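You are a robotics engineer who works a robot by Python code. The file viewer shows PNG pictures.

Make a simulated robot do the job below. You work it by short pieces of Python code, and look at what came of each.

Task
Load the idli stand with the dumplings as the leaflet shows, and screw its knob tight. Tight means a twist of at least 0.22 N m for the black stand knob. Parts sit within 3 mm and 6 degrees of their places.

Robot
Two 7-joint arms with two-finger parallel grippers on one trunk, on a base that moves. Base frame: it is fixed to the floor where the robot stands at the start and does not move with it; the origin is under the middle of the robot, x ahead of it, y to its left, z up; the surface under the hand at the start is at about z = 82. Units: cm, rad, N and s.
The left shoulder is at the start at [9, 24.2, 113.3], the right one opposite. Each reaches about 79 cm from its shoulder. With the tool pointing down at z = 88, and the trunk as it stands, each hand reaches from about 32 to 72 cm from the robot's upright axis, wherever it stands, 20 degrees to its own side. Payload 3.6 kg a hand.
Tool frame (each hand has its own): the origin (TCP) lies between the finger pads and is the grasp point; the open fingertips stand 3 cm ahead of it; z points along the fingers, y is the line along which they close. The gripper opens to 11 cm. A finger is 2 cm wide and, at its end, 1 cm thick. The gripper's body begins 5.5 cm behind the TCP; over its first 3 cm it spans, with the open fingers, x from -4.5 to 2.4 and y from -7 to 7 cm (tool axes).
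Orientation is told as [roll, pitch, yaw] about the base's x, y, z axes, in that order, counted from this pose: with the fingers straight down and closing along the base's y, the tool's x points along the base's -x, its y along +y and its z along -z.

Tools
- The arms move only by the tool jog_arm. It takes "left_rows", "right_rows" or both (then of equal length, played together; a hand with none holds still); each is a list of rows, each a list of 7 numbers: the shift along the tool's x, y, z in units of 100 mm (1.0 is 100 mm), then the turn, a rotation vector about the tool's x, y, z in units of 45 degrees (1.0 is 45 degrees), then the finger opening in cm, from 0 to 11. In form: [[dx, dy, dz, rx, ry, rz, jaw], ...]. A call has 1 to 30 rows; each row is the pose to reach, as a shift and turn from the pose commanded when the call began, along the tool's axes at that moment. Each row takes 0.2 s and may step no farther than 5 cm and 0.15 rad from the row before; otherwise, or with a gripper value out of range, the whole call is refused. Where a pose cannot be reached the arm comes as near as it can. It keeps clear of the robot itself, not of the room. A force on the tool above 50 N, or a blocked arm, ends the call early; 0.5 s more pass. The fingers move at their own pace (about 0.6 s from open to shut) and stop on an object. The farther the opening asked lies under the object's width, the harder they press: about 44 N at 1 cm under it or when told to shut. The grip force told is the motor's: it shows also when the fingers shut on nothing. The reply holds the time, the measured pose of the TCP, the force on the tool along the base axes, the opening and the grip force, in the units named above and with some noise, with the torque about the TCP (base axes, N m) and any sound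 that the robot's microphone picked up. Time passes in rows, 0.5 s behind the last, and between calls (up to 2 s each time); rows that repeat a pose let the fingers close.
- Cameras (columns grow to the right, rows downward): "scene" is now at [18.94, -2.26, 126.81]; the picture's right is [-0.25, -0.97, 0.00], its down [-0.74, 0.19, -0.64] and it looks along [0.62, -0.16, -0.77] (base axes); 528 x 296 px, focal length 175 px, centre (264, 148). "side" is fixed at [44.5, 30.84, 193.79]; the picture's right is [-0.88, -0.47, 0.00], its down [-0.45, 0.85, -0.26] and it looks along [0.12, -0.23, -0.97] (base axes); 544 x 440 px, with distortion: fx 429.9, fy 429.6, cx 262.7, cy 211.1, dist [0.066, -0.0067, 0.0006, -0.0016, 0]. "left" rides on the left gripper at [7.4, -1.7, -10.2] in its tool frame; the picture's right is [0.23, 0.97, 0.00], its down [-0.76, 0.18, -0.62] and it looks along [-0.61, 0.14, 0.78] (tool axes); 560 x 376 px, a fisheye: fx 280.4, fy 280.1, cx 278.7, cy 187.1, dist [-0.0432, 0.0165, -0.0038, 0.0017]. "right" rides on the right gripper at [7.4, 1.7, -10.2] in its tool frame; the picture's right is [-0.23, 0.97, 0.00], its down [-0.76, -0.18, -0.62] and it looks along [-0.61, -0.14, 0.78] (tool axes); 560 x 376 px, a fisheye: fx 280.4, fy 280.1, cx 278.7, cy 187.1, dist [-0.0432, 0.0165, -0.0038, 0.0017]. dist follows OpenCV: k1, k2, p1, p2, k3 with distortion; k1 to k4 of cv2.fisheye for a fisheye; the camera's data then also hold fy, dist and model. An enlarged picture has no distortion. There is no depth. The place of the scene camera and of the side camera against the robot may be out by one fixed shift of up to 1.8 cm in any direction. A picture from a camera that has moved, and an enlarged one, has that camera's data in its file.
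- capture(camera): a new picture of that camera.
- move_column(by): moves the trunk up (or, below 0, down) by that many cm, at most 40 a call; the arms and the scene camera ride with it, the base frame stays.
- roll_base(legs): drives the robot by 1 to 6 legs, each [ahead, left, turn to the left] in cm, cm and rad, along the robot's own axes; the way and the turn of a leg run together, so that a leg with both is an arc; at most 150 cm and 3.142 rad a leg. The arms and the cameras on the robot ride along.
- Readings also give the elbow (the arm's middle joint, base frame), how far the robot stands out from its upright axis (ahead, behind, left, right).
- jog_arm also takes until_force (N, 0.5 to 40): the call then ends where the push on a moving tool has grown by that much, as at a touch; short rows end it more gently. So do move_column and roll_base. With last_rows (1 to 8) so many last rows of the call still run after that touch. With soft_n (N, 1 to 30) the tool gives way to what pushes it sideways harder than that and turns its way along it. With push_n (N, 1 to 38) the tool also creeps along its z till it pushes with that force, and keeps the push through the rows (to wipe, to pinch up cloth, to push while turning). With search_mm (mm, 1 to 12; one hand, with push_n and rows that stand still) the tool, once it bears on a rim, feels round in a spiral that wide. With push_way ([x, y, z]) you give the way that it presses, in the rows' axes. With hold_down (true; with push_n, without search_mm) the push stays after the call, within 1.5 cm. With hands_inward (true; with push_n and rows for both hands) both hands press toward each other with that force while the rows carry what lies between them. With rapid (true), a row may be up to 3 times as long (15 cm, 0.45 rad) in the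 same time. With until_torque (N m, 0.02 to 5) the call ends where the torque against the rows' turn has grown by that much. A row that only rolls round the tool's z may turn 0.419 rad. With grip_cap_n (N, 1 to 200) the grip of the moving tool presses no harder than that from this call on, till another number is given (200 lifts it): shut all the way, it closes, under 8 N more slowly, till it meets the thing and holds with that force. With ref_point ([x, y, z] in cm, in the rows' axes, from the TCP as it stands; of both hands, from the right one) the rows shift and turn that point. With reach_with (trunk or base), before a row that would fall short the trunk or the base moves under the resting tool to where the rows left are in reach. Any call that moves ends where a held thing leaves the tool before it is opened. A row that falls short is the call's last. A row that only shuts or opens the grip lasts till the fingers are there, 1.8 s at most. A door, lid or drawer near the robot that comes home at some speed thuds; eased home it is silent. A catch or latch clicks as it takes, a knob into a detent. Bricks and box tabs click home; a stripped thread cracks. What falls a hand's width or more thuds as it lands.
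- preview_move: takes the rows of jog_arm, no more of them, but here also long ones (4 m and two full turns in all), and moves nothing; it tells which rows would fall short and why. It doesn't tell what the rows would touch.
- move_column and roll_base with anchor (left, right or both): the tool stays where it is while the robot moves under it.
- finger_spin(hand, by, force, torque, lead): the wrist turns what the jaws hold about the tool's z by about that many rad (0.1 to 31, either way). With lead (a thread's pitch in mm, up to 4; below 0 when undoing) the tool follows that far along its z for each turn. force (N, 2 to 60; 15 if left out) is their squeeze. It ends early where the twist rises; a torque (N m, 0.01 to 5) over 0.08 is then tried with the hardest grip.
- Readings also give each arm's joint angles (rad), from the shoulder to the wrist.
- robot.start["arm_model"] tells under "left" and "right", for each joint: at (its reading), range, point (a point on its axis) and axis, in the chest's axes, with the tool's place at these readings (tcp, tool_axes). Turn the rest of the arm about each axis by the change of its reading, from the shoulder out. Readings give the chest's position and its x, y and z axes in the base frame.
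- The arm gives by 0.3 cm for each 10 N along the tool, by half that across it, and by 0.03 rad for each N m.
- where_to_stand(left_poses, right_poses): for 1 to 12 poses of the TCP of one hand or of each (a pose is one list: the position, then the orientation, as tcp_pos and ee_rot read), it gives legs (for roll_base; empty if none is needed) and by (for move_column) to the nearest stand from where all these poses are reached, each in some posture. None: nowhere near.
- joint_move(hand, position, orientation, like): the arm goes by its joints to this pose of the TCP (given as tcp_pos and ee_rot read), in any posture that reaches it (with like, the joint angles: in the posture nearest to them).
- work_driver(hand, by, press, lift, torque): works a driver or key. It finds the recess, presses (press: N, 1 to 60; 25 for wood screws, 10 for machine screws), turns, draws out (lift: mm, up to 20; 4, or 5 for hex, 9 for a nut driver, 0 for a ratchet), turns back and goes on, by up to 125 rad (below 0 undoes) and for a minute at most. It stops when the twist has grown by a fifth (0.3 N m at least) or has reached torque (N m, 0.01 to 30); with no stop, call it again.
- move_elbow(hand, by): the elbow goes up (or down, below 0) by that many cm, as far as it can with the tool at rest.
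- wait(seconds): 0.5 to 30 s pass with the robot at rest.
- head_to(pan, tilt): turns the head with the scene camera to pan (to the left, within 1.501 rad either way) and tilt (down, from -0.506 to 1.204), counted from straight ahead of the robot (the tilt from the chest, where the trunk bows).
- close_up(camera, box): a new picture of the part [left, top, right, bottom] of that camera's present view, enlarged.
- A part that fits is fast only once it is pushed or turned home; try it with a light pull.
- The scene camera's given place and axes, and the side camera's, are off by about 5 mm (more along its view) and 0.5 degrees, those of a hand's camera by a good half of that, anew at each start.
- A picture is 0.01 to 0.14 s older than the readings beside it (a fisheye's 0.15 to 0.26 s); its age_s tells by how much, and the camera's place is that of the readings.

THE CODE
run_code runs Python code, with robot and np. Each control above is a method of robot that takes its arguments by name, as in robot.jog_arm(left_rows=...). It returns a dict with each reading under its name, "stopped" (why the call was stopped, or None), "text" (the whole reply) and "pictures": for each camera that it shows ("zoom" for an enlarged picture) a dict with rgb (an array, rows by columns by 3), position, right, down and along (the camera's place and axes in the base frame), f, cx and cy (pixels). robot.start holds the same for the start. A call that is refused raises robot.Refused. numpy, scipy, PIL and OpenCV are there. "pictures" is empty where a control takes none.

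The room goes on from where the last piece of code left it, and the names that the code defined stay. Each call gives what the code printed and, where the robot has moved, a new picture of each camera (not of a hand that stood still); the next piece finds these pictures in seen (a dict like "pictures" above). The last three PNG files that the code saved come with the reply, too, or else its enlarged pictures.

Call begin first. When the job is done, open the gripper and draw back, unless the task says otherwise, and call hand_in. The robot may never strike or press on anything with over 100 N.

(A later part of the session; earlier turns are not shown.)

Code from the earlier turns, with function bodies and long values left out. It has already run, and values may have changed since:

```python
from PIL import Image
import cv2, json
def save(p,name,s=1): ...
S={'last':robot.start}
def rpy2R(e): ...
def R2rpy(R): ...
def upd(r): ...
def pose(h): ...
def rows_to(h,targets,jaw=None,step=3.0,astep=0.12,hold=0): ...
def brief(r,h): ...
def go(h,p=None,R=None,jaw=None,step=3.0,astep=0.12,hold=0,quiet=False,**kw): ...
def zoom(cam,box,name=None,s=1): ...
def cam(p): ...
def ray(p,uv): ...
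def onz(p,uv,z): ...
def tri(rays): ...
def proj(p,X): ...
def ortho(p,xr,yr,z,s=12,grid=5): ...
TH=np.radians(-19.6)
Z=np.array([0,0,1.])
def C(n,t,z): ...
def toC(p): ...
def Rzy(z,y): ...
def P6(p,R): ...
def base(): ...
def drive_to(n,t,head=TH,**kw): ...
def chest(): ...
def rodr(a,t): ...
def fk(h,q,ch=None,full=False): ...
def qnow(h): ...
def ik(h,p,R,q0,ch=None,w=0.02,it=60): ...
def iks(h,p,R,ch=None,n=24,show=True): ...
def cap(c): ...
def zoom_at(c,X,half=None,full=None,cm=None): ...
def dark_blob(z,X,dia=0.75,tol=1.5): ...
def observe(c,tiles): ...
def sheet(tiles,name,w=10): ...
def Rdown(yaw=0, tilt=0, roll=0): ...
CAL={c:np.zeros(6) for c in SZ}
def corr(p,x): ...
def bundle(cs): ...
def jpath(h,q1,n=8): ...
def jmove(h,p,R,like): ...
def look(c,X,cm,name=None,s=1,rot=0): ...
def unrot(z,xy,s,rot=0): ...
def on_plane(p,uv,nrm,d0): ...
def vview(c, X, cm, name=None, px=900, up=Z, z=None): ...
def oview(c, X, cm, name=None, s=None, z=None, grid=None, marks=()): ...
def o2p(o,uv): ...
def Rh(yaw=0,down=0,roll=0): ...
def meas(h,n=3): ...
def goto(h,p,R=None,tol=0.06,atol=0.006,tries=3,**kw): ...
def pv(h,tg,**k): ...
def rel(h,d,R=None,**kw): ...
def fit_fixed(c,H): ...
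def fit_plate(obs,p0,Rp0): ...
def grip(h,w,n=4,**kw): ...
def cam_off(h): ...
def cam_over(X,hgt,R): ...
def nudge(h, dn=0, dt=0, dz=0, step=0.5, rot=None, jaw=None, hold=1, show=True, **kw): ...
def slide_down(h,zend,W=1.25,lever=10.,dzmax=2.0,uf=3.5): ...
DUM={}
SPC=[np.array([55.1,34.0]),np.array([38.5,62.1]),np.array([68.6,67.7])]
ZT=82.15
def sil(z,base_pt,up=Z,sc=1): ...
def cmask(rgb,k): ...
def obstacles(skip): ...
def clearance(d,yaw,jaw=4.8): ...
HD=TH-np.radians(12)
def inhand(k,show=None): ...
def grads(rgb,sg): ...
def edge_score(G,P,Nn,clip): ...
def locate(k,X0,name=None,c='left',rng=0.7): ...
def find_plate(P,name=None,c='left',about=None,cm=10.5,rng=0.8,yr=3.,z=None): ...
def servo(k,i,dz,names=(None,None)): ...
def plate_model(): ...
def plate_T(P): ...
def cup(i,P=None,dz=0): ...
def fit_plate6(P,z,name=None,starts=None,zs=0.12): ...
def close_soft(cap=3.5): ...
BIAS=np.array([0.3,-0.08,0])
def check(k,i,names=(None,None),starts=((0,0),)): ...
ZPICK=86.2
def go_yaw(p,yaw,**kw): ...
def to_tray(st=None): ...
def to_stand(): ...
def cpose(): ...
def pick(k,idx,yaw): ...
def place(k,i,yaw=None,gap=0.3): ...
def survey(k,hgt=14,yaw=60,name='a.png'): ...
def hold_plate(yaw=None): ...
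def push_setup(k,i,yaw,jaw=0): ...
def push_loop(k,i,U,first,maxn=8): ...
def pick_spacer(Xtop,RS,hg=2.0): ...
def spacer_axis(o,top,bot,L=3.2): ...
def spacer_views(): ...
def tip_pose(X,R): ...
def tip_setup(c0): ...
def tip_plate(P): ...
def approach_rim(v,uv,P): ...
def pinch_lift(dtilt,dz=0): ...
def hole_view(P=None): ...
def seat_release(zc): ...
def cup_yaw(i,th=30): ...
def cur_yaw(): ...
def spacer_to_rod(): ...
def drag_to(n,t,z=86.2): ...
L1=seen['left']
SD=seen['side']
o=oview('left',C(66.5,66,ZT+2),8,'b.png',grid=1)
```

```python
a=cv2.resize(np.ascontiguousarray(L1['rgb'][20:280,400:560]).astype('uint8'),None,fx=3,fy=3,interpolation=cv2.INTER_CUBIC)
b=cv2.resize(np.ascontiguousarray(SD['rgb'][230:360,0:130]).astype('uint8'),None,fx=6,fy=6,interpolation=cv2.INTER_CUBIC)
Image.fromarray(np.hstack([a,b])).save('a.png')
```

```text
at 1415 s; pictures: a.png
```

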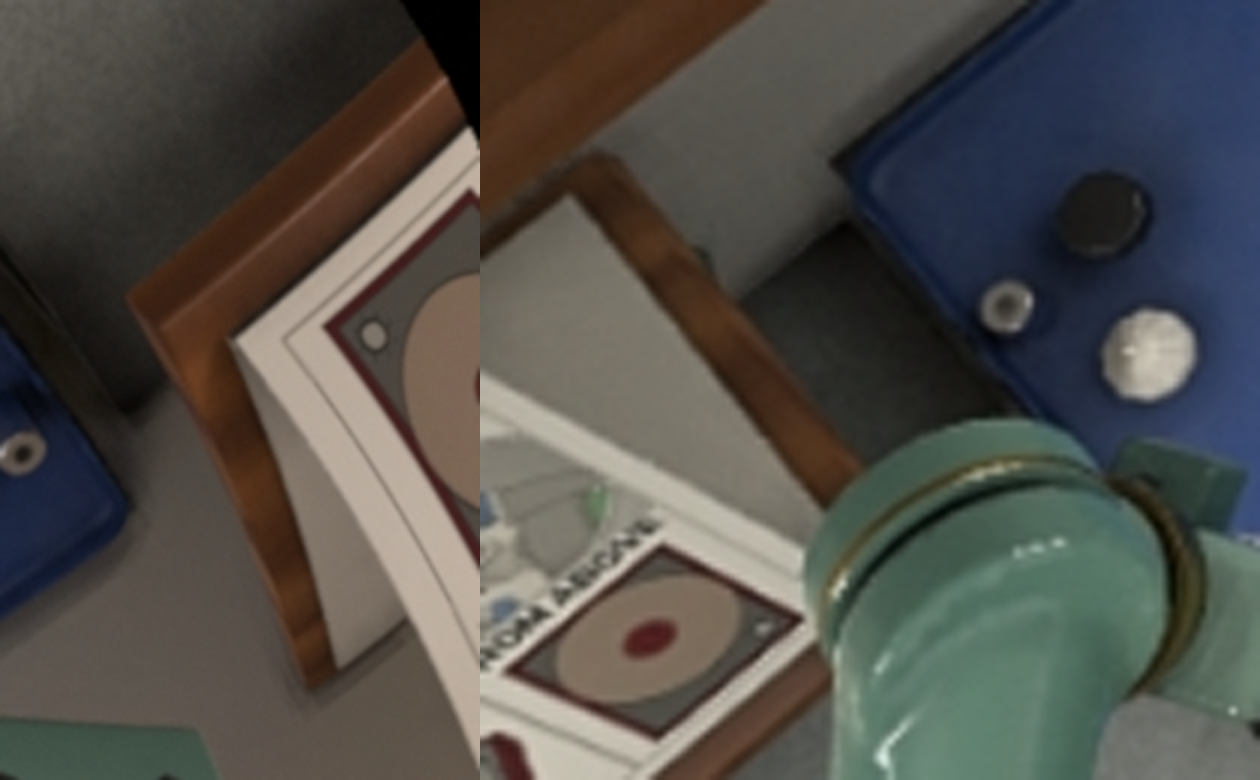

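```python
def tri(prs):
    A=np.zeros((3,3)); b=np.zeros(3)
    for p,uv in prs:
        o,d=ray(p,uv); M=np.eye(3)-np.outer(d,d); A+=M; b+=M@o
    X=np.linalg.solve(A,b); return X,[float(np.linalg.norm(np.cross(X-ray(p,uv)[0],ray(p,uv)[1]))) for p,uv in prs]
Lc=corr(L1,CAL['left']); Sc=corr(seen['side'],CAL['side'])
for a,b in (((453.3,129.3),(76,328)),((442.3,119.3),(77,328)),((504,250),(20,256))):
    X,e=tri([(Lc,a),(Sc,b)]); print(toC(X),e)
print(S['last']['text'][-1500:])
```

```text
[58.19  72.982 96.73 ] [0.02944458538254703, 0.02944458538252966]
[58.485 73.165 94.97 ] [0.1520565504503706, 0.1520565504503554]
[79.087 72.956 96.73 ] [0.1871274928340307, 0.1871274928340237]
time_s: 1415.1
left_tcp_pos: [38.01, -40.07, 102.0]
left_ee_rot: [0.001, -0.001, -0.604]
left_wrist_force: [0.0, 0.0, 0.0]
left_mean force: [-0.14, 0.0, -0.06]
left_torque: [0.02, -0.02, -0.01]
left_grip_width: 5.55
left_grip_force: 0.0
left_joint angles: [1.939, 0.099, -1.703, 1.005, 2.405, -1.918, 1.457]
left_elbow: [31.36, -12.07, 120.18]
right_tcp_pos: [12.35, -44.56, 95.54]
right_ee_rot: [1.571, 0.001, -1.919]
right_wrist_force: [0.3, 0.4, -1.3]
right_mean force: [0.13, -0.09, 0.09]
right_torque: [0.0, -0.01, 0.01]
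right_grip_width: 0.95
right_grip_force: 0.1
right_joint angles: [1.08, 0.845, -1.885, 2.512, -0.305, -1.92, -2.45]
right_elbow: [-16.89, -64.44, 100.02]
trunk travel left (down, up): [-26.5, 49.8]
robot x, y, heading: [-14.99, -12.24, -0.548]
stands out: [65.0, 31.7, 31.4, 52.6]
chest position: [-9.28, -15.5, 115.08]
chest axes: [[0.8385, -0.514, -0.1809], [0.5227, 0.8525, 0.0001], [0.1542, -0.0947, 0.9835]]
head pan, tilt: [-0.002, 0.651]
at 1415 s; pictures: none, as the robot has not moved
```

```python
DUM['white'][0]=np.array([63.6,65.1])
to_tray((-4,40,HD))
print([(y,round(float(clearance(DUM['white'][0],y)),2)) for y in range(60,131,5)])
for j in robot.start['arm_model']['left']['joints'] if 'joints' in robot.start['arm_model']['left'] else []: print(j['range'])
print(toC(pose('left')[0]),S['last']['left_joint angles'] if 'left_joint angles' in S['last'] else S['last'].keys())
pv('left',[(C(55,55,104),Rdown(30)),(C(60,58,102),Rdown(100)),(C(63.6,65.1,100),Rdown(100)),(C(63.6,65.1,86.2),Rdown(100))])
```

```text
base [-3.84  39.968] -0.549 None
[(60, 0.51), (65, 0.51), (70, 0.53), (75, 0.44), (80, 0.37), (85, 0.36), (90, 0.43), (95, 0.56), (100, 0.75), (105, 0.96), (110, 1.06), (115, 1.09), (120, 1.09), (125, 1.06), (130, 0.96)]
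[ 45.937  56.387 109.11 ] [2.176, 0.962, -1.669, 1.913, 2.627, -2.133, 1.384]
28 every row is in reach
at 1423 s; pictures: scene, right, left, side
```

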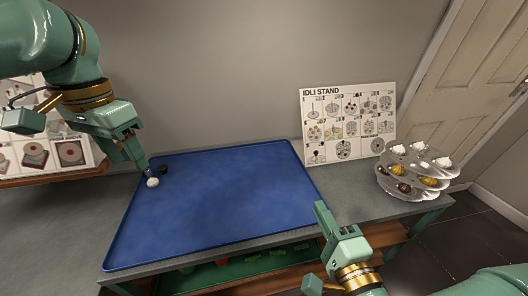

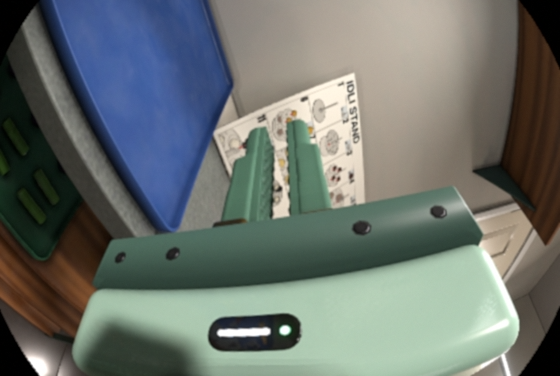

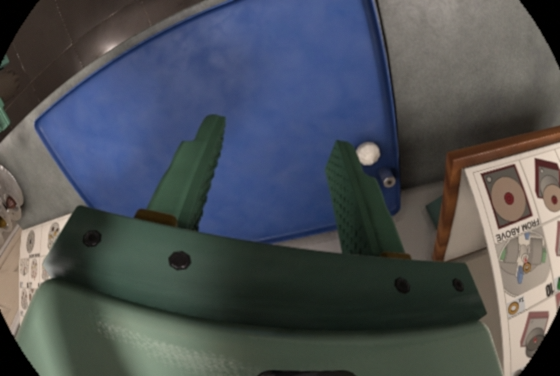

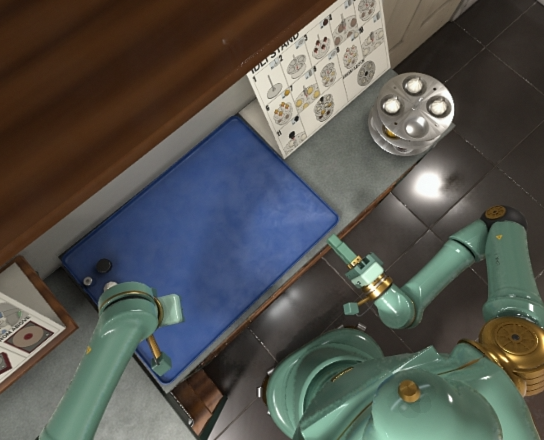

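```python
print(robot.start['arm_model']['left'])
pv('left',[(C(55,55,104),Rdown(30)),(C(60,58,102),Rdown(106)),(C(63.6,65.1,100),Rdown(106)),(C(63.6,65.1,86.2),Rdown(106))])
go('left',C(55,55,104),Rdown(30),quiet=True); r=go('left',C(62,59,100),Rdown(106),jaw=6)
print(r['left_joint angles'],toC(r['left_elbow']))
look('scene',C(62,65,104),20,'a.png',1.4); look('side',C(62,65,104),20,'b.png',1.4)
```

```text
{'at': [2.18655, 1.00915, -1.56155, 1.88199, 2.76687, -2.33455, 1.78512], 'range': [[-1.15192, 2.96706], [-0.40143, 2.56563], [-2.56563, 2.56563], [0.03491, 2.51327], [-2.86234, 2.86234], [-2.86234, 2.86234], [-3.00197, 3.00197]], 'point': [[1.93, 17.36, 0.02], [1.93, 24.16, 0.02], [6.0, 32.08, 2.9], [17.49, 49.02, 11.07], [24.09, 43.83, 15.86], [34.26, 28.83, 23.28], [35.35, 28.82, 17.88]], 'axis': [[0.0, -1.0, -0.0001], [-0.578, -0.0001, 0.816], [-0.4346, -0.8464, -0.3079], [0.5844, -0.0049, -0.8115], [-0.5193, 0.7661, -0.3786], [-0.9283, 0.1834, 0.3235], [-0.1971, 0.0004, 0.9804]], 'slides': [False, False, False, False, False, False, False], 'tcp': [38.01, 28.82, 4.65], 'tool_axes': [[-0.9804, -0.001, -0.1971], [-0.0009, 1.0, -0.0006], [0.1971, -0.0004, -0.9804]]}
29 every row is in reach
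left pos [78.14, 34.71, 100.07] rot [-0.004, 0.001, 1.51] F [0.0, -0.1, 0.4] T [0.05, 0.02, -0.01] w 6.05 gf 0.1 stop None
    left joints allow a turn about the tool's z of: [6.283, -0.175]
[2.122, 0.667, -2.11, 1.21, 2.457, -1.677, 2.997] [ 37.155  73.715 123.03 ]
at 1428 s; pictures: scene, left, side, a.png, b.png
```

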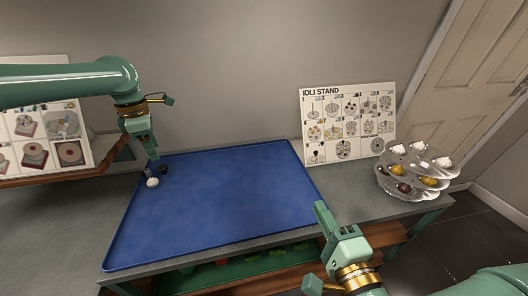

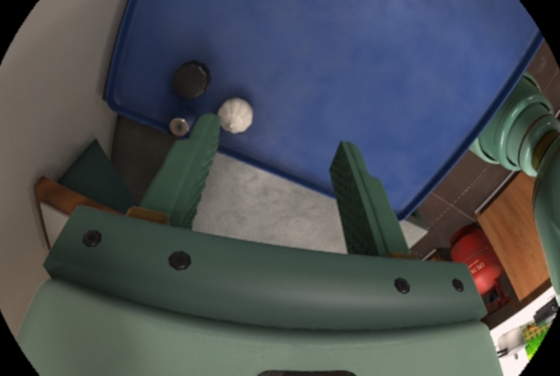

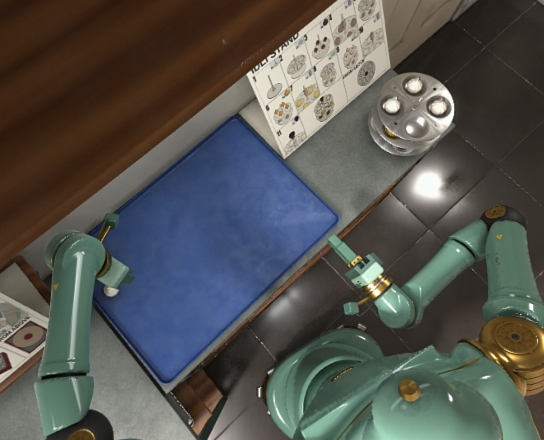

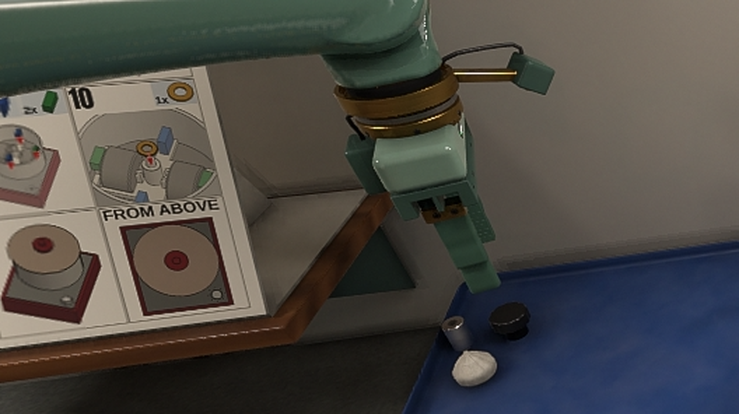

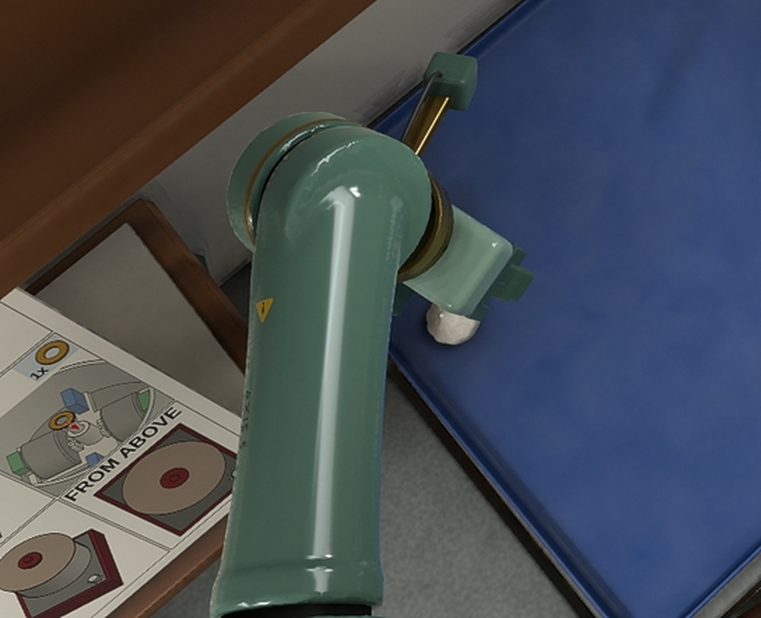

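```python
def cur_yaw():
    y=(np.degrees(R2rpy(pose('left')[1])[2]-TH)+262)%360-262
    if y<-200 and S['last']['left_joint angles'][6]>1.0: y+=360
    return y
print(cur_yaw())
r=go('left',C(63.6,65.1,99),Rdown(106),step=1,until_force=4); print(r['left_joint angles'],toC(r['left_elbow']))
if not r['stopped']:
    r=go('left',C(63.6,65.1,90.5),Rdown(106),step=1,until_force=4); print(r['left_joint angles'],toC(r['left_elbow']))
    upd(robot.wait(seconds=0.5)); X,sc=locate('white',C(63.6,65.1,ZT))
look('scene',C(63,67,94),18,'a.png',1.4); o=oview('left',C(66,65,ZT+3.1),6,'b.png',grid=1)
```

```text
106.11662706475431
left pos [81.89, 40.19, 99.01] rot [-0.005, 0.0, 1.507] F [-0.1, 0.0, -0.4] T [0.0, 0.02, 0.04] w 6.05 gf 0.1 stop None
    left joints allow a turn about the tool's z of: [6.283, -0.349]
[2.075, 0.744, -2.089, 1.093, 2.438, -1.707, 2.838] [ 36.72  75.8  121.48]
left pos [81.6, 39.82, 90.35] rot [0.003, -0.003, 1.506] F [-1.0, -0.7, 0.1] T [-0.02, 0.0, 0.02] w 6.05 gf 0.0 stop None
    left joints allow a turn about the tool's z of: [5.934, -0.349]
[1.895, 0.731, -2.073, 1.08, 2.309, -1.515, 2.773] [ 37.861  75.251 117.29 ]
located white [63.699 65.033 82.15 ] score 0.86
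at 1435 s; pictures: scene, left, side, a.png, b.png
```

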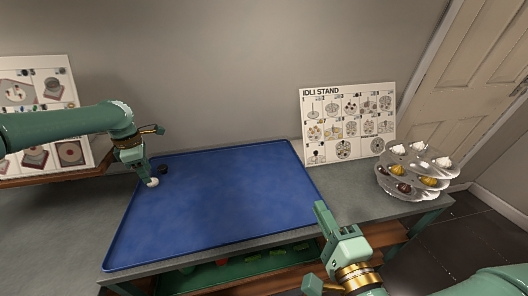

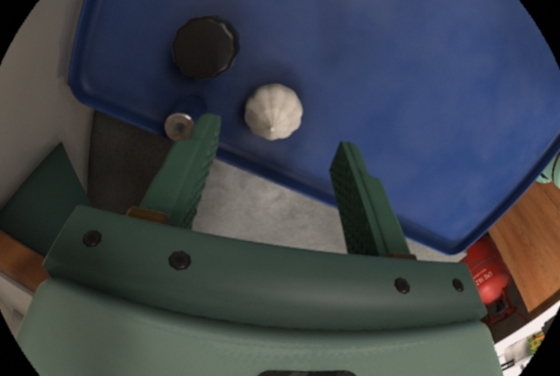

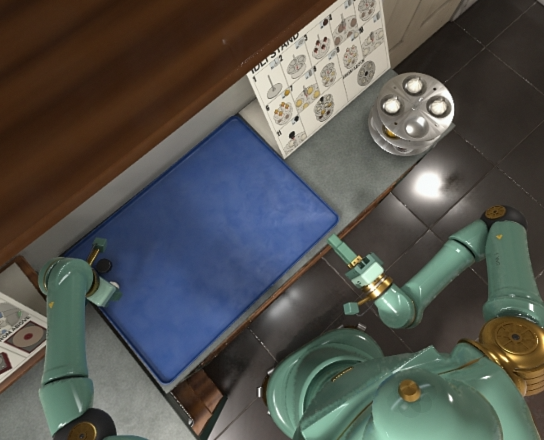

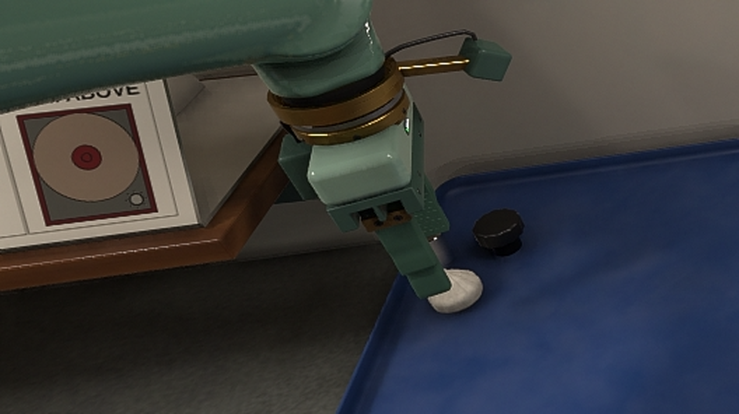

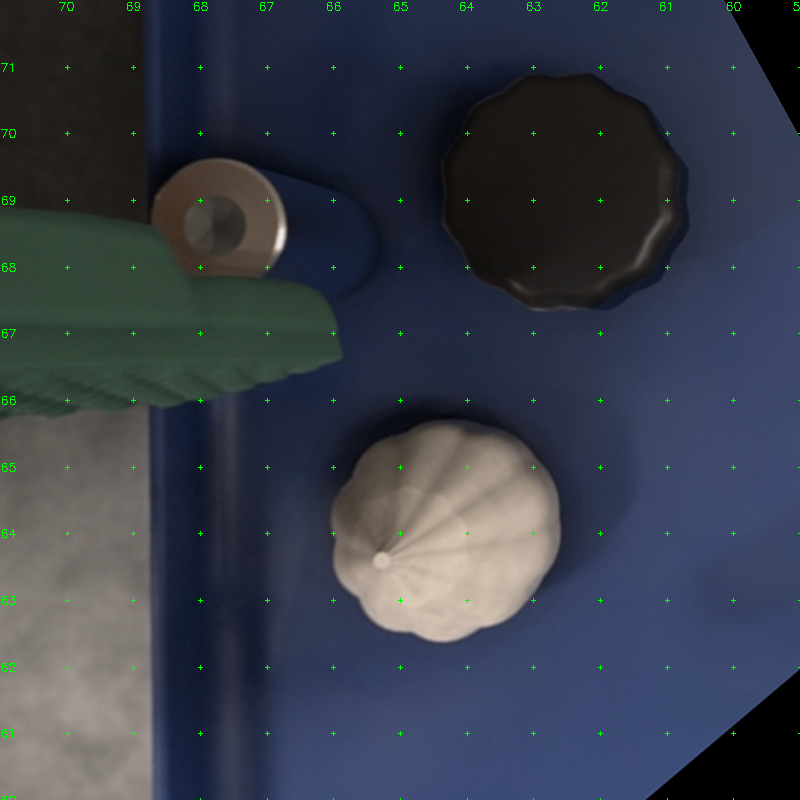

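```python
KNOB=np.array([69.15,62.5])
def pick_rest(k,idx,X):
    pc,R=cpose(); p=pose('left')[0]; e=toC(X-R@(BIAS*0.5)-pc); dz=ZPICK+1.0-(p[2]+pc[2])/2
    nudge('left',e[0],e[1],-0.5,jaw=4.8,hold=4)
    r=nudge('left',0,0,dz+0.5,step=0.3,until_force=2.5); assert not r['stopped']
    upd(robot.wait(seconds=0.5)); pc,R=cpose(); p=pose('left')[0]; zn=((p[2]+pc[2])+ZPICK+1.0)/3
    X,sc=locate(k,X,'a.png'); e=toC(X-R@(BIAS*0.5)-pc); e=e*(sc>0.4)*(np.linalg.norm(e[:2])<0.5)
    r=nudge('left',e[0],e[1],ZPICK-zn,step=0.25,until_force=3,hold=2); assert not r['stopped']
    pc,R=cpose(); S['pz']=(pose('left')[0][2]+pc[2]+ZPICK)/3
    w=close_soft(3.5); assert 3.25<w<3.9 and S['last']['left_wrist_force'][2]<2.5
    DUM[k][idx]=np.array([-100.,-100.])
    nudge('left',0,0,3,step=0.5,show=False); r=nudge('left',-2,-5,3,step=1,show=False); r=nudge('left',-3,-3,9,step=2); assert r['left_grip_width']>3.2
pick_rest('white',0,X)
```

```text
left [63.884 65.039 89.94 ] moved [ 0.37  0.14 -0.4 ] F [-0.3 -0.9 -1. ] T [0.03 0.02 0.02] w 4.73  
left [63.649 64.955 87.26 ] moved [-0.24 -0.08 -2.68] F [ 0.1  0.  -0.1] T [0.   0.   0.01] w 4.73  
located white [63.796 64.931 82.15 ] score 0.88
left [63.824 64.911 86.29 ] moved [ 0.16 -0.03 -0.99] F [-0.1 -0.7 -0.8] T [ 0.02 -0.   -0.02] w 4.73  
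grip 3.42 5.5 [-0.437 -0.262 -0.5  ]
left [ 58.791  57.164 101.32 ] moved [-2.99 -2.74  8.95] F [-0.4 -0.3 -0.1] T [ 0.02  0.01 -0.04] w 3.42
at 1449 s; pictures: scene, left, side, a.png
```

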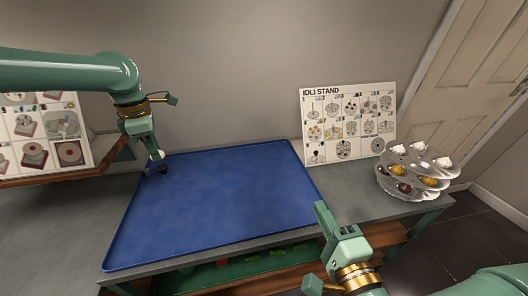

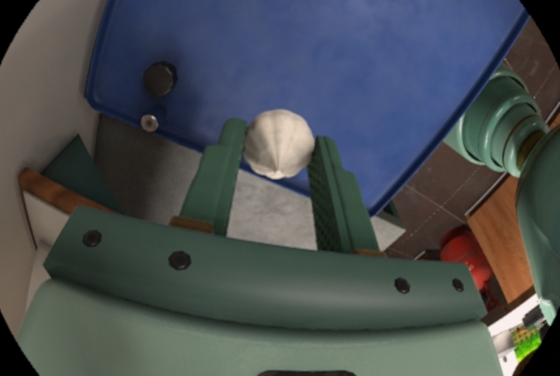

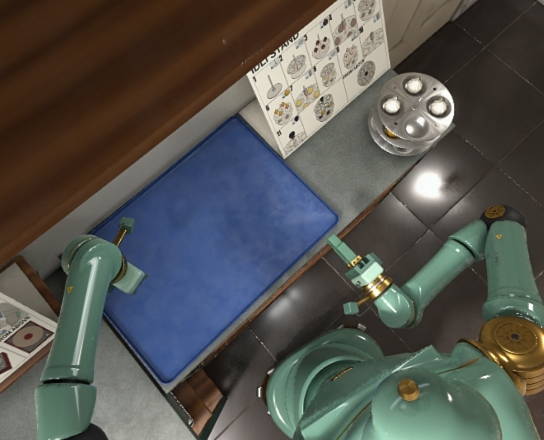

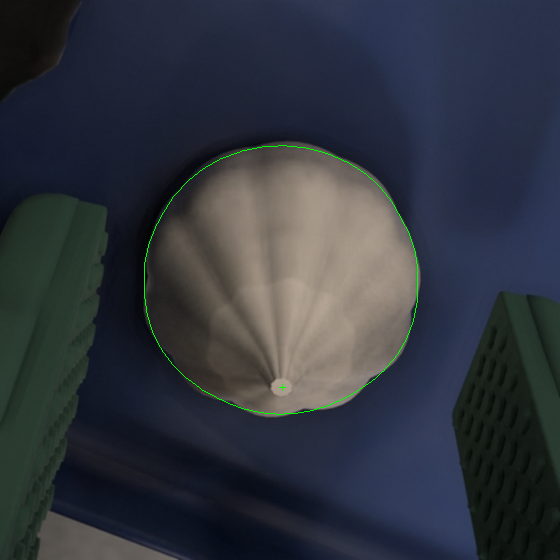

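```python
print(cur_yaw(), cup_yaw(1)); to_stand(); place('white',1)
```

```text
105.88744394670198 -195.06755373449863
base [-10.123 -17.627] -0.552 None
plate [ 45.36 -20.98  95.06] tilt 0.4 0.3 yaw -0.37 score 0.53
located white [ 41.341 -16.816  96.602] score 0.57
  off [ 0.01 -0.11] in hand [ 0.22 -0.03  4.12] tips over rim 2.67
plate [ 45.26 -20.85  94.98] tilt -0.1 0.2 yaw -0.02 score 0.54
located white [ 41.251 -16.612  94.472] score 0.57
  off [-0.02 -0.2 ] in hand [ 0.18 -0.04  4.12] tips over rim 0.63
left [ 40.996 -17.024  98.36 ] moved [-0.15 -0.32 -0.4 ] F [-0.3  0.8 -0.1] T [0.01 0.03 0.  ] w 3.42  
plate [ 45.23 -20.85  95.06] tilt -0.1 -0.1 yaw -0.31 score 0.54
located white [ 41.191 -16.781  93.797] score 0.77
  RESULT cup 1 off [-0.03  0.02]
at 1479 s; pictures: scene, right, left, side, a.png
```

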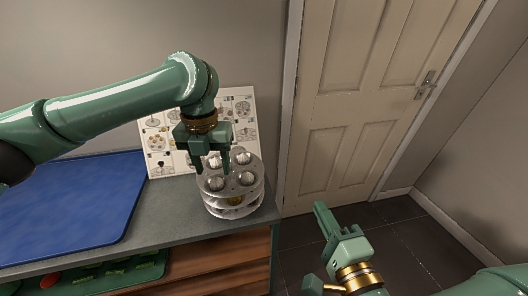

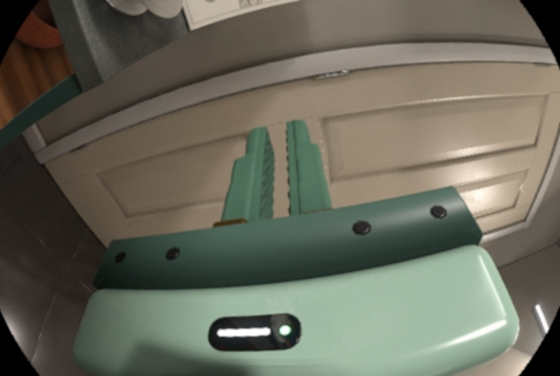

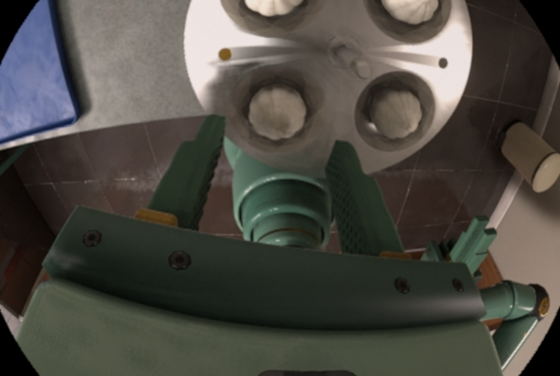

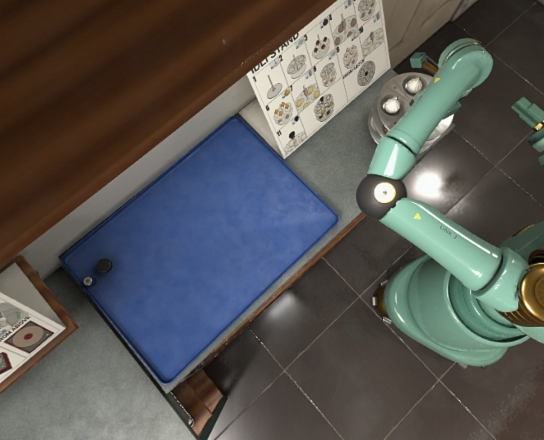

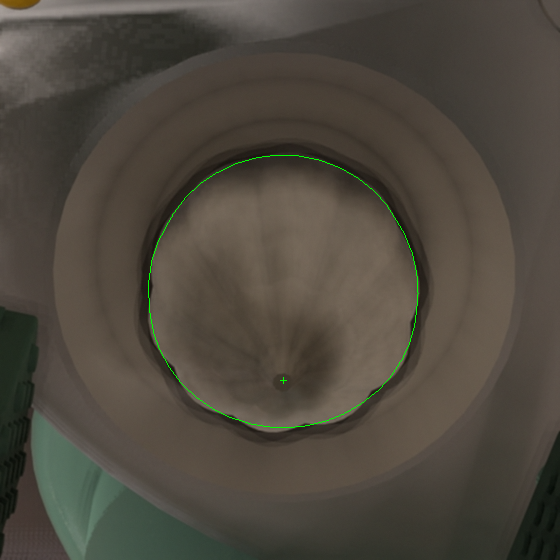

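```python
Q=survey('white',hgt=18)
```

```text
plate [ 45.06 -20.98  95.18] tilt -0.2 -0.1 yaw -0.13 score 0.75
located white [ 49.047 -16.965  93.925] score 0.89
located white [ 40.984 -16.898  93.912] score 0.90
located white [ 41.038 -24.969  93.941] score 0.71
located white [ 49.108 -25.015  93.954] score 0.91
{0: (array([-0.06, -0.01]), 0.06), 1: (array([-0.06,  0.04]), 0.07), 2: (array([0.01, 0.03]), 0.04), 3: (array([0.02, 0.01]), 0.02)}
at 1491 s; pictures: scene, left, side, a.png
```

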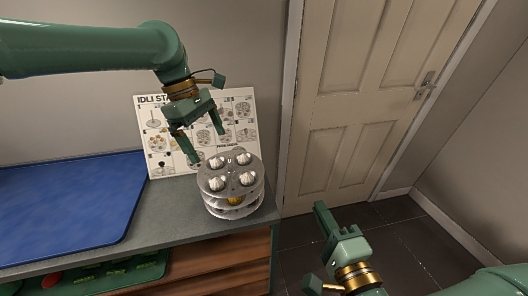

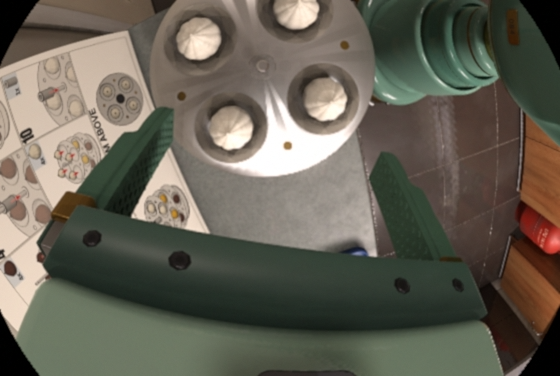

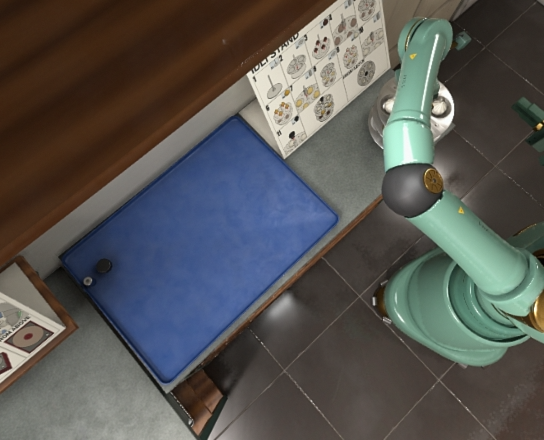

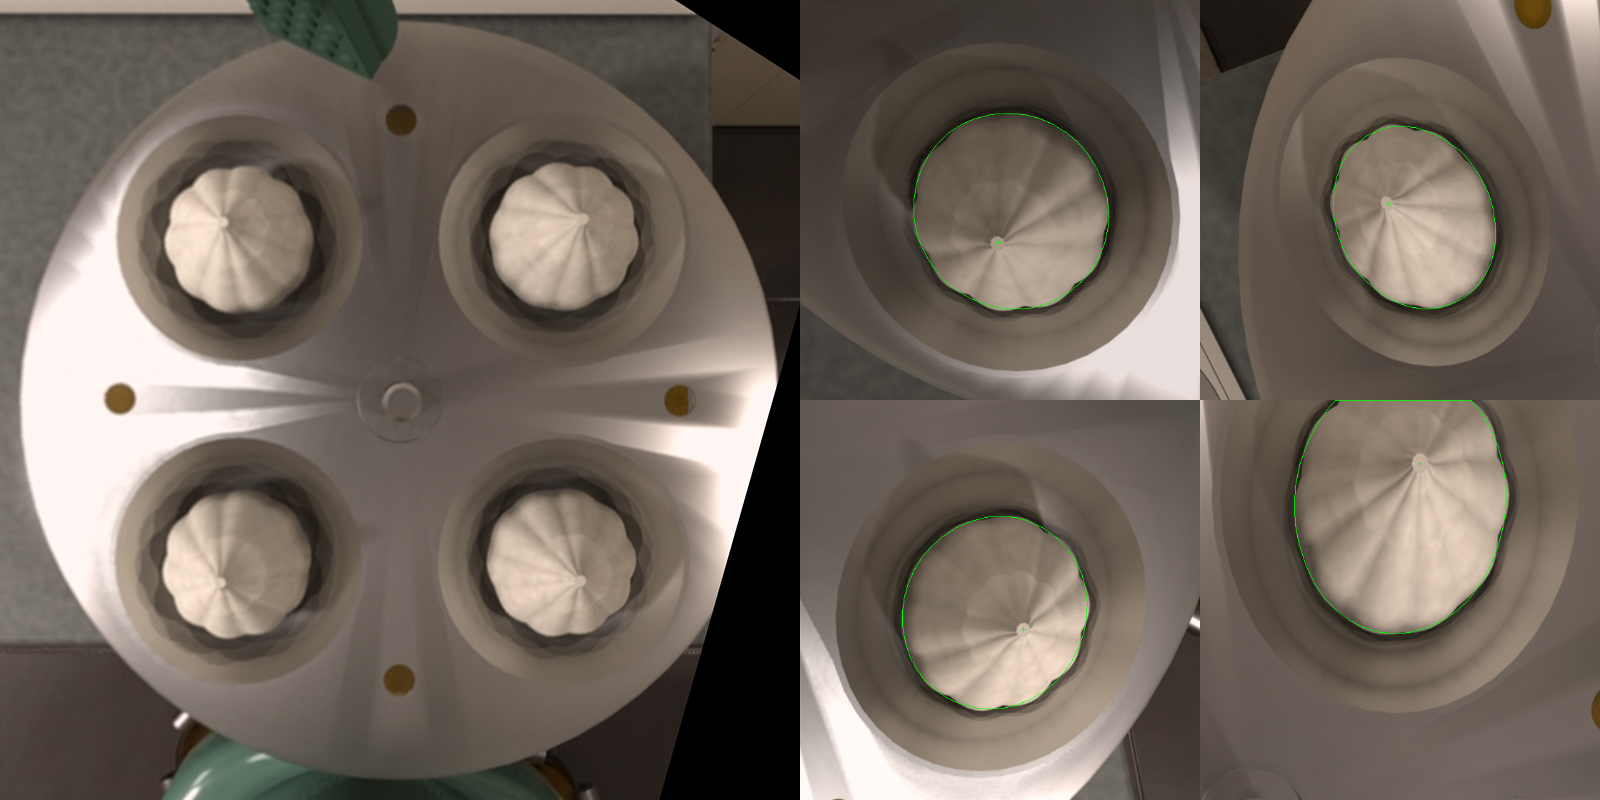

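```python
to_tray((-2,31,HD))
RS3=Rdown(-90,35); G=C(68.6,67.7,ZT+2.1); print(toC(RS3[:,2]),toC(RS3[:,0]))
hv=G-2*RS3[:,2]+Z*4.3
pv('left',[(C(60,55,102),RS3),(hv+C(0,-5,3),RS3),(hv,RS3),(hv-Z*4.3,RS3)])
```

```text
base [-1.916 31.227] -0.554 None
[-0.     0.574 -0.819] [-0.     0.819  0.574]
19 every row is in reach
at 1500 s; pictures: scene, right, left, side
```

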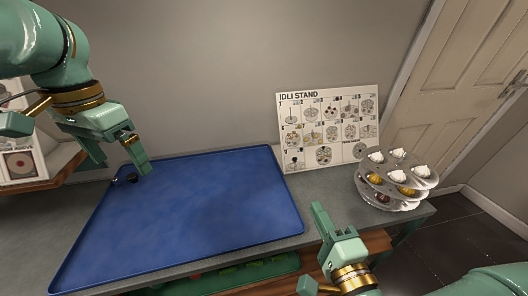

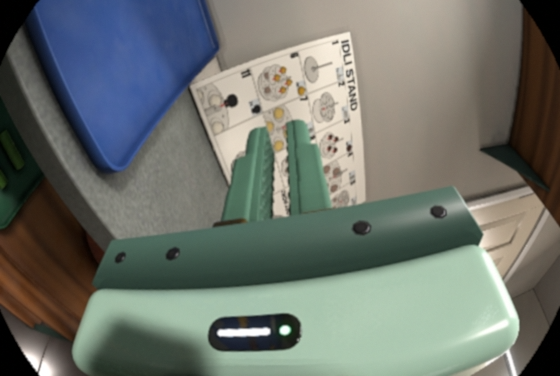

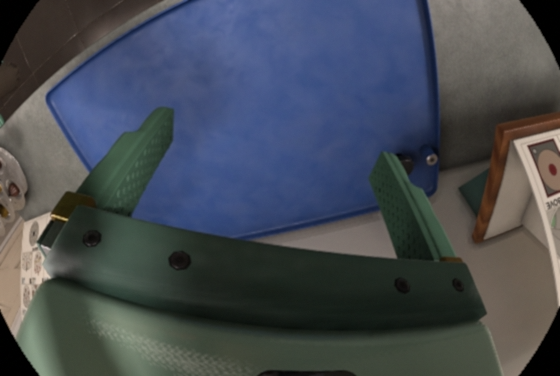

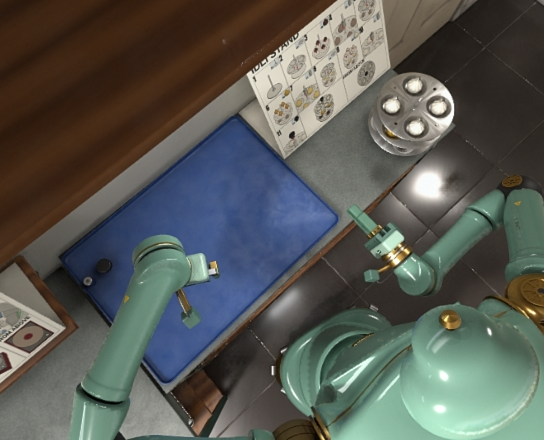

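```python
go('left',C(60,53,102),RS3,jaw=4,quiet=True); r=go('left',hv+C(0,-5,3),RS3,step=1.5,until_force=4); print(r['left_joint angles'],toC(r['left_elbow']))
if not r['stopped']:
    r=go('left',hv,RS3,step=1,until_force=4); upd(robot.wait(seconds=0.7))
look('scene',C(66,65,96),20,'a.png',1.3)
o=oview('left',C(68.6,67.7,ZT+3.2),3,'b.png',grid=1)
```

```text
left pos [85.5, 34.93, 93.33] rot [-0.001, 0.608, -1.913] F [0.1, -0.6, -0.3] T [-0.01, -0.01, -0.02] w 3.98 gf 0.0 stop None
    left joints allow a turn about the tool's z of: [2.618, -3.491]
[1.674, 0.56, -1.649, 0.799, 1.789, -2.119, -0.391] [ 41.854  60.729 112.67 ]
left pos [86.79, 39.55, 90.01] rot [-0.001, 0.608, -1.913] F [0.7, 0.2, 0.0] T [-0.02, 0.0, -0.03] w 3.98 gf 0.0 stop None
    left joints allow a turn about the tool's z of: [2.443, -3.491]
at 1512 s; pictures: scene, left, side, a.png, b.png
```

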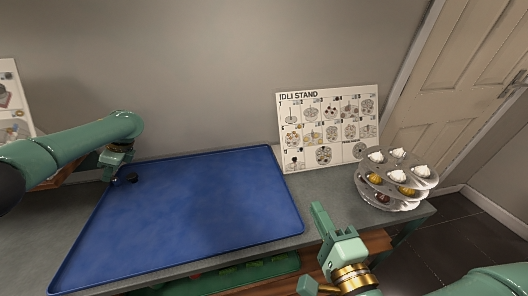

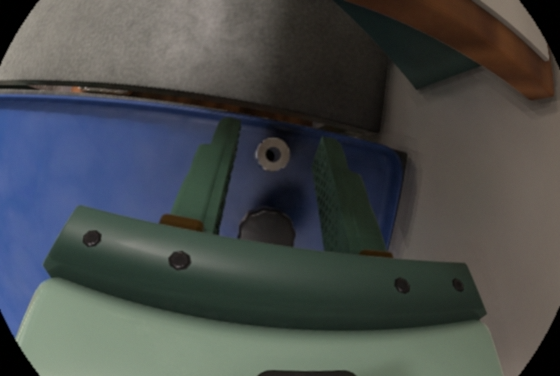

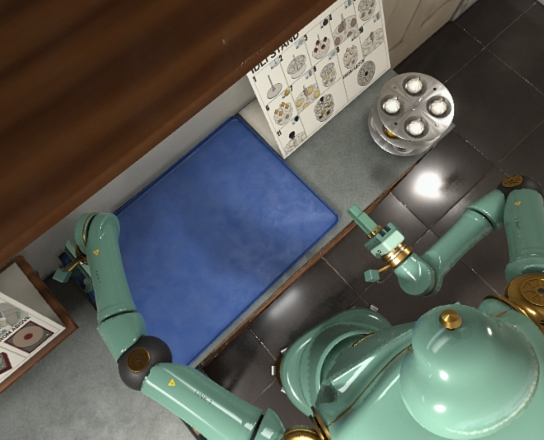

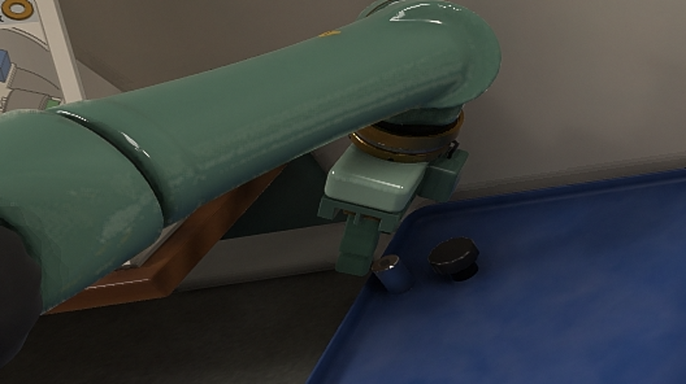

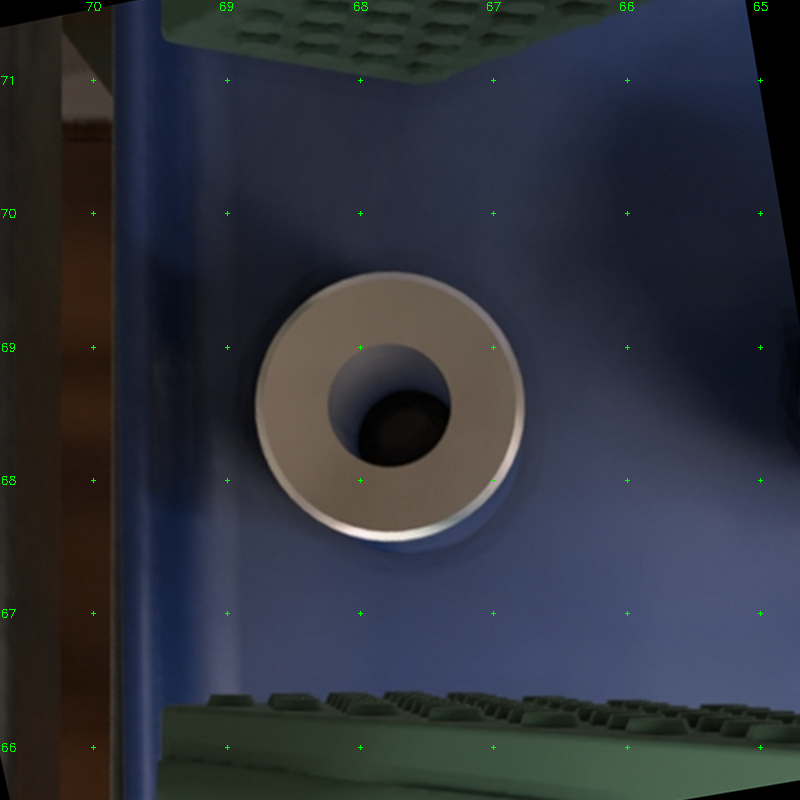

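```python
Xt=o2p(o,(390,405.5)); print(toC(Xt))
pick_spacer(Xt,RS3,hg=2.1); SPC[2]=np.array([-100.,-100.])
upd(robot.wait(seconds=0.5)); pc,R=cpose(); o=oview('left',pc+R@S['top_t'],2,'b.png')
```

```text
[68.559 67.775 85.35 ]
left [68.687 66.664 90.07 ] moved [0.14 0.24 0.01] F [ 0.8 -0.   0. ] T [0.01 0.   0.02] w 3.43  
w 3.43
left [68.697 66.667 85.85 ] moved [ 0.01  0.   -4.22] F [-0.4 -0.5 -0.3] T [ 0.04 -0.01 -0.01] w 3.15  
left pos [87.03, 39.9, 86.01] rot [0.004, 0.609, -1.91] F [0.1, 0.3, 2.3] T [0.02, 0.01, -0.01] w 1.88 gf 12.9 stop None
    left joints allow a turn about the tool's z of: [2.269, -3.491]
left pos [87.03, 39.89, 86.01] rot [0.004, 0.609, -1.91] F [-0.8, 0.5, 3.0] T [0.05, 0.05, -0.01] w 1.88 gf 13.2 stop None
left [ 68.72   66.601 102.83 ] moved [ 0.   -0.18 13.88] F [-0.6 -0.4 -0.9] T [-0.02  0.02  0.02] w 1.89
at 1526 s; pictures: scene, left, side, b.png
```

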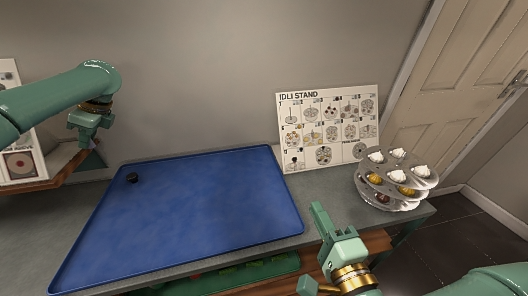

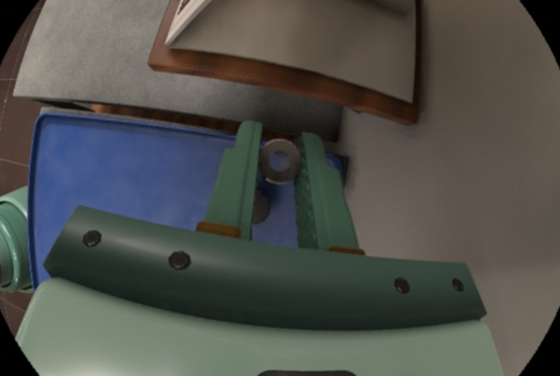

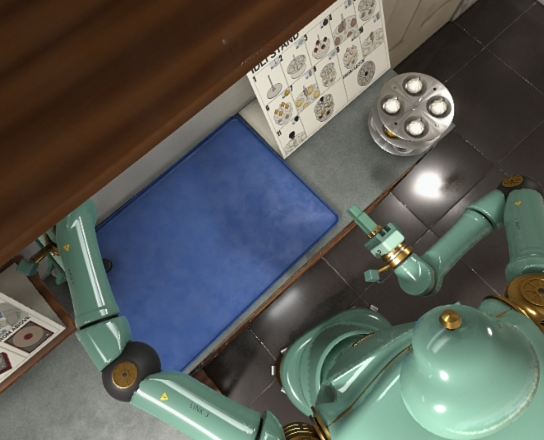

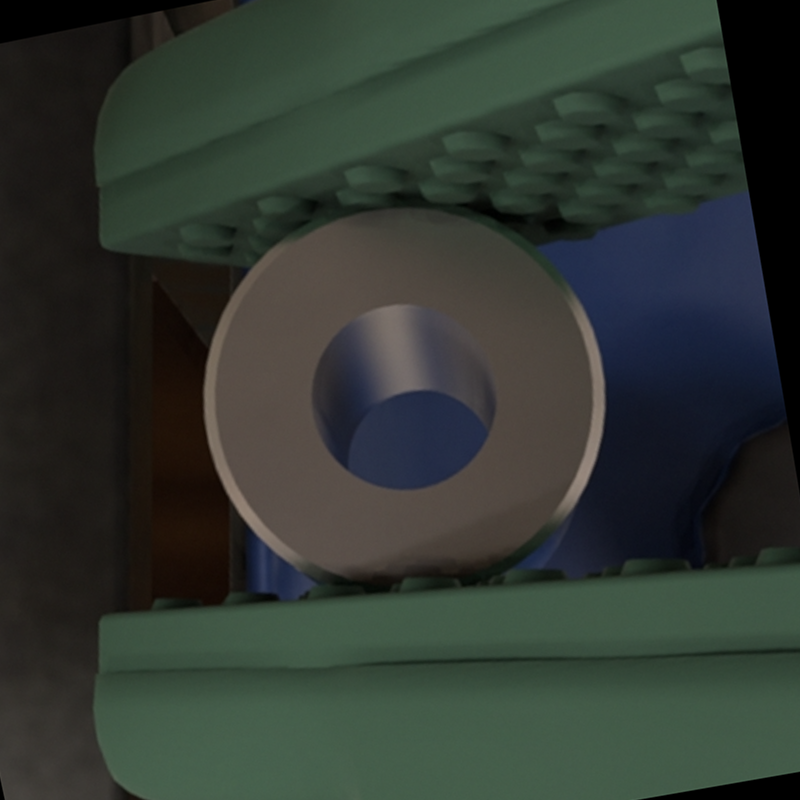

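```python
Xt,Xb=spacer_axis(o,(404,397),(422.5,464.5)); S['top_t']=R.T@(Xt-pc); S['bot_t']=R.T@(Xb-pc); print(S['top_t'],S['bot_t'])
go('left',C(60,52,106),RS3,quiet=True,step=2)
o,v=spacer_to_rod()
```

```text
bottom - top [ 0.01  -0.002 -3.2  ]
[ 0.459 -0.042  0.986] [-1.372 -0.045  3.61 ]
base [-13.382 -13.066] -0.564 None
left [ 44.34  -20.929 104.27 ] moved [ 0.01 -0.56 -1.42] F [0.2 0.9 0.3] T [-0.03  0.03 -0.01] w 1.88
at 1544 s; pictures: scene, right, left, side, a.png, b.png
```

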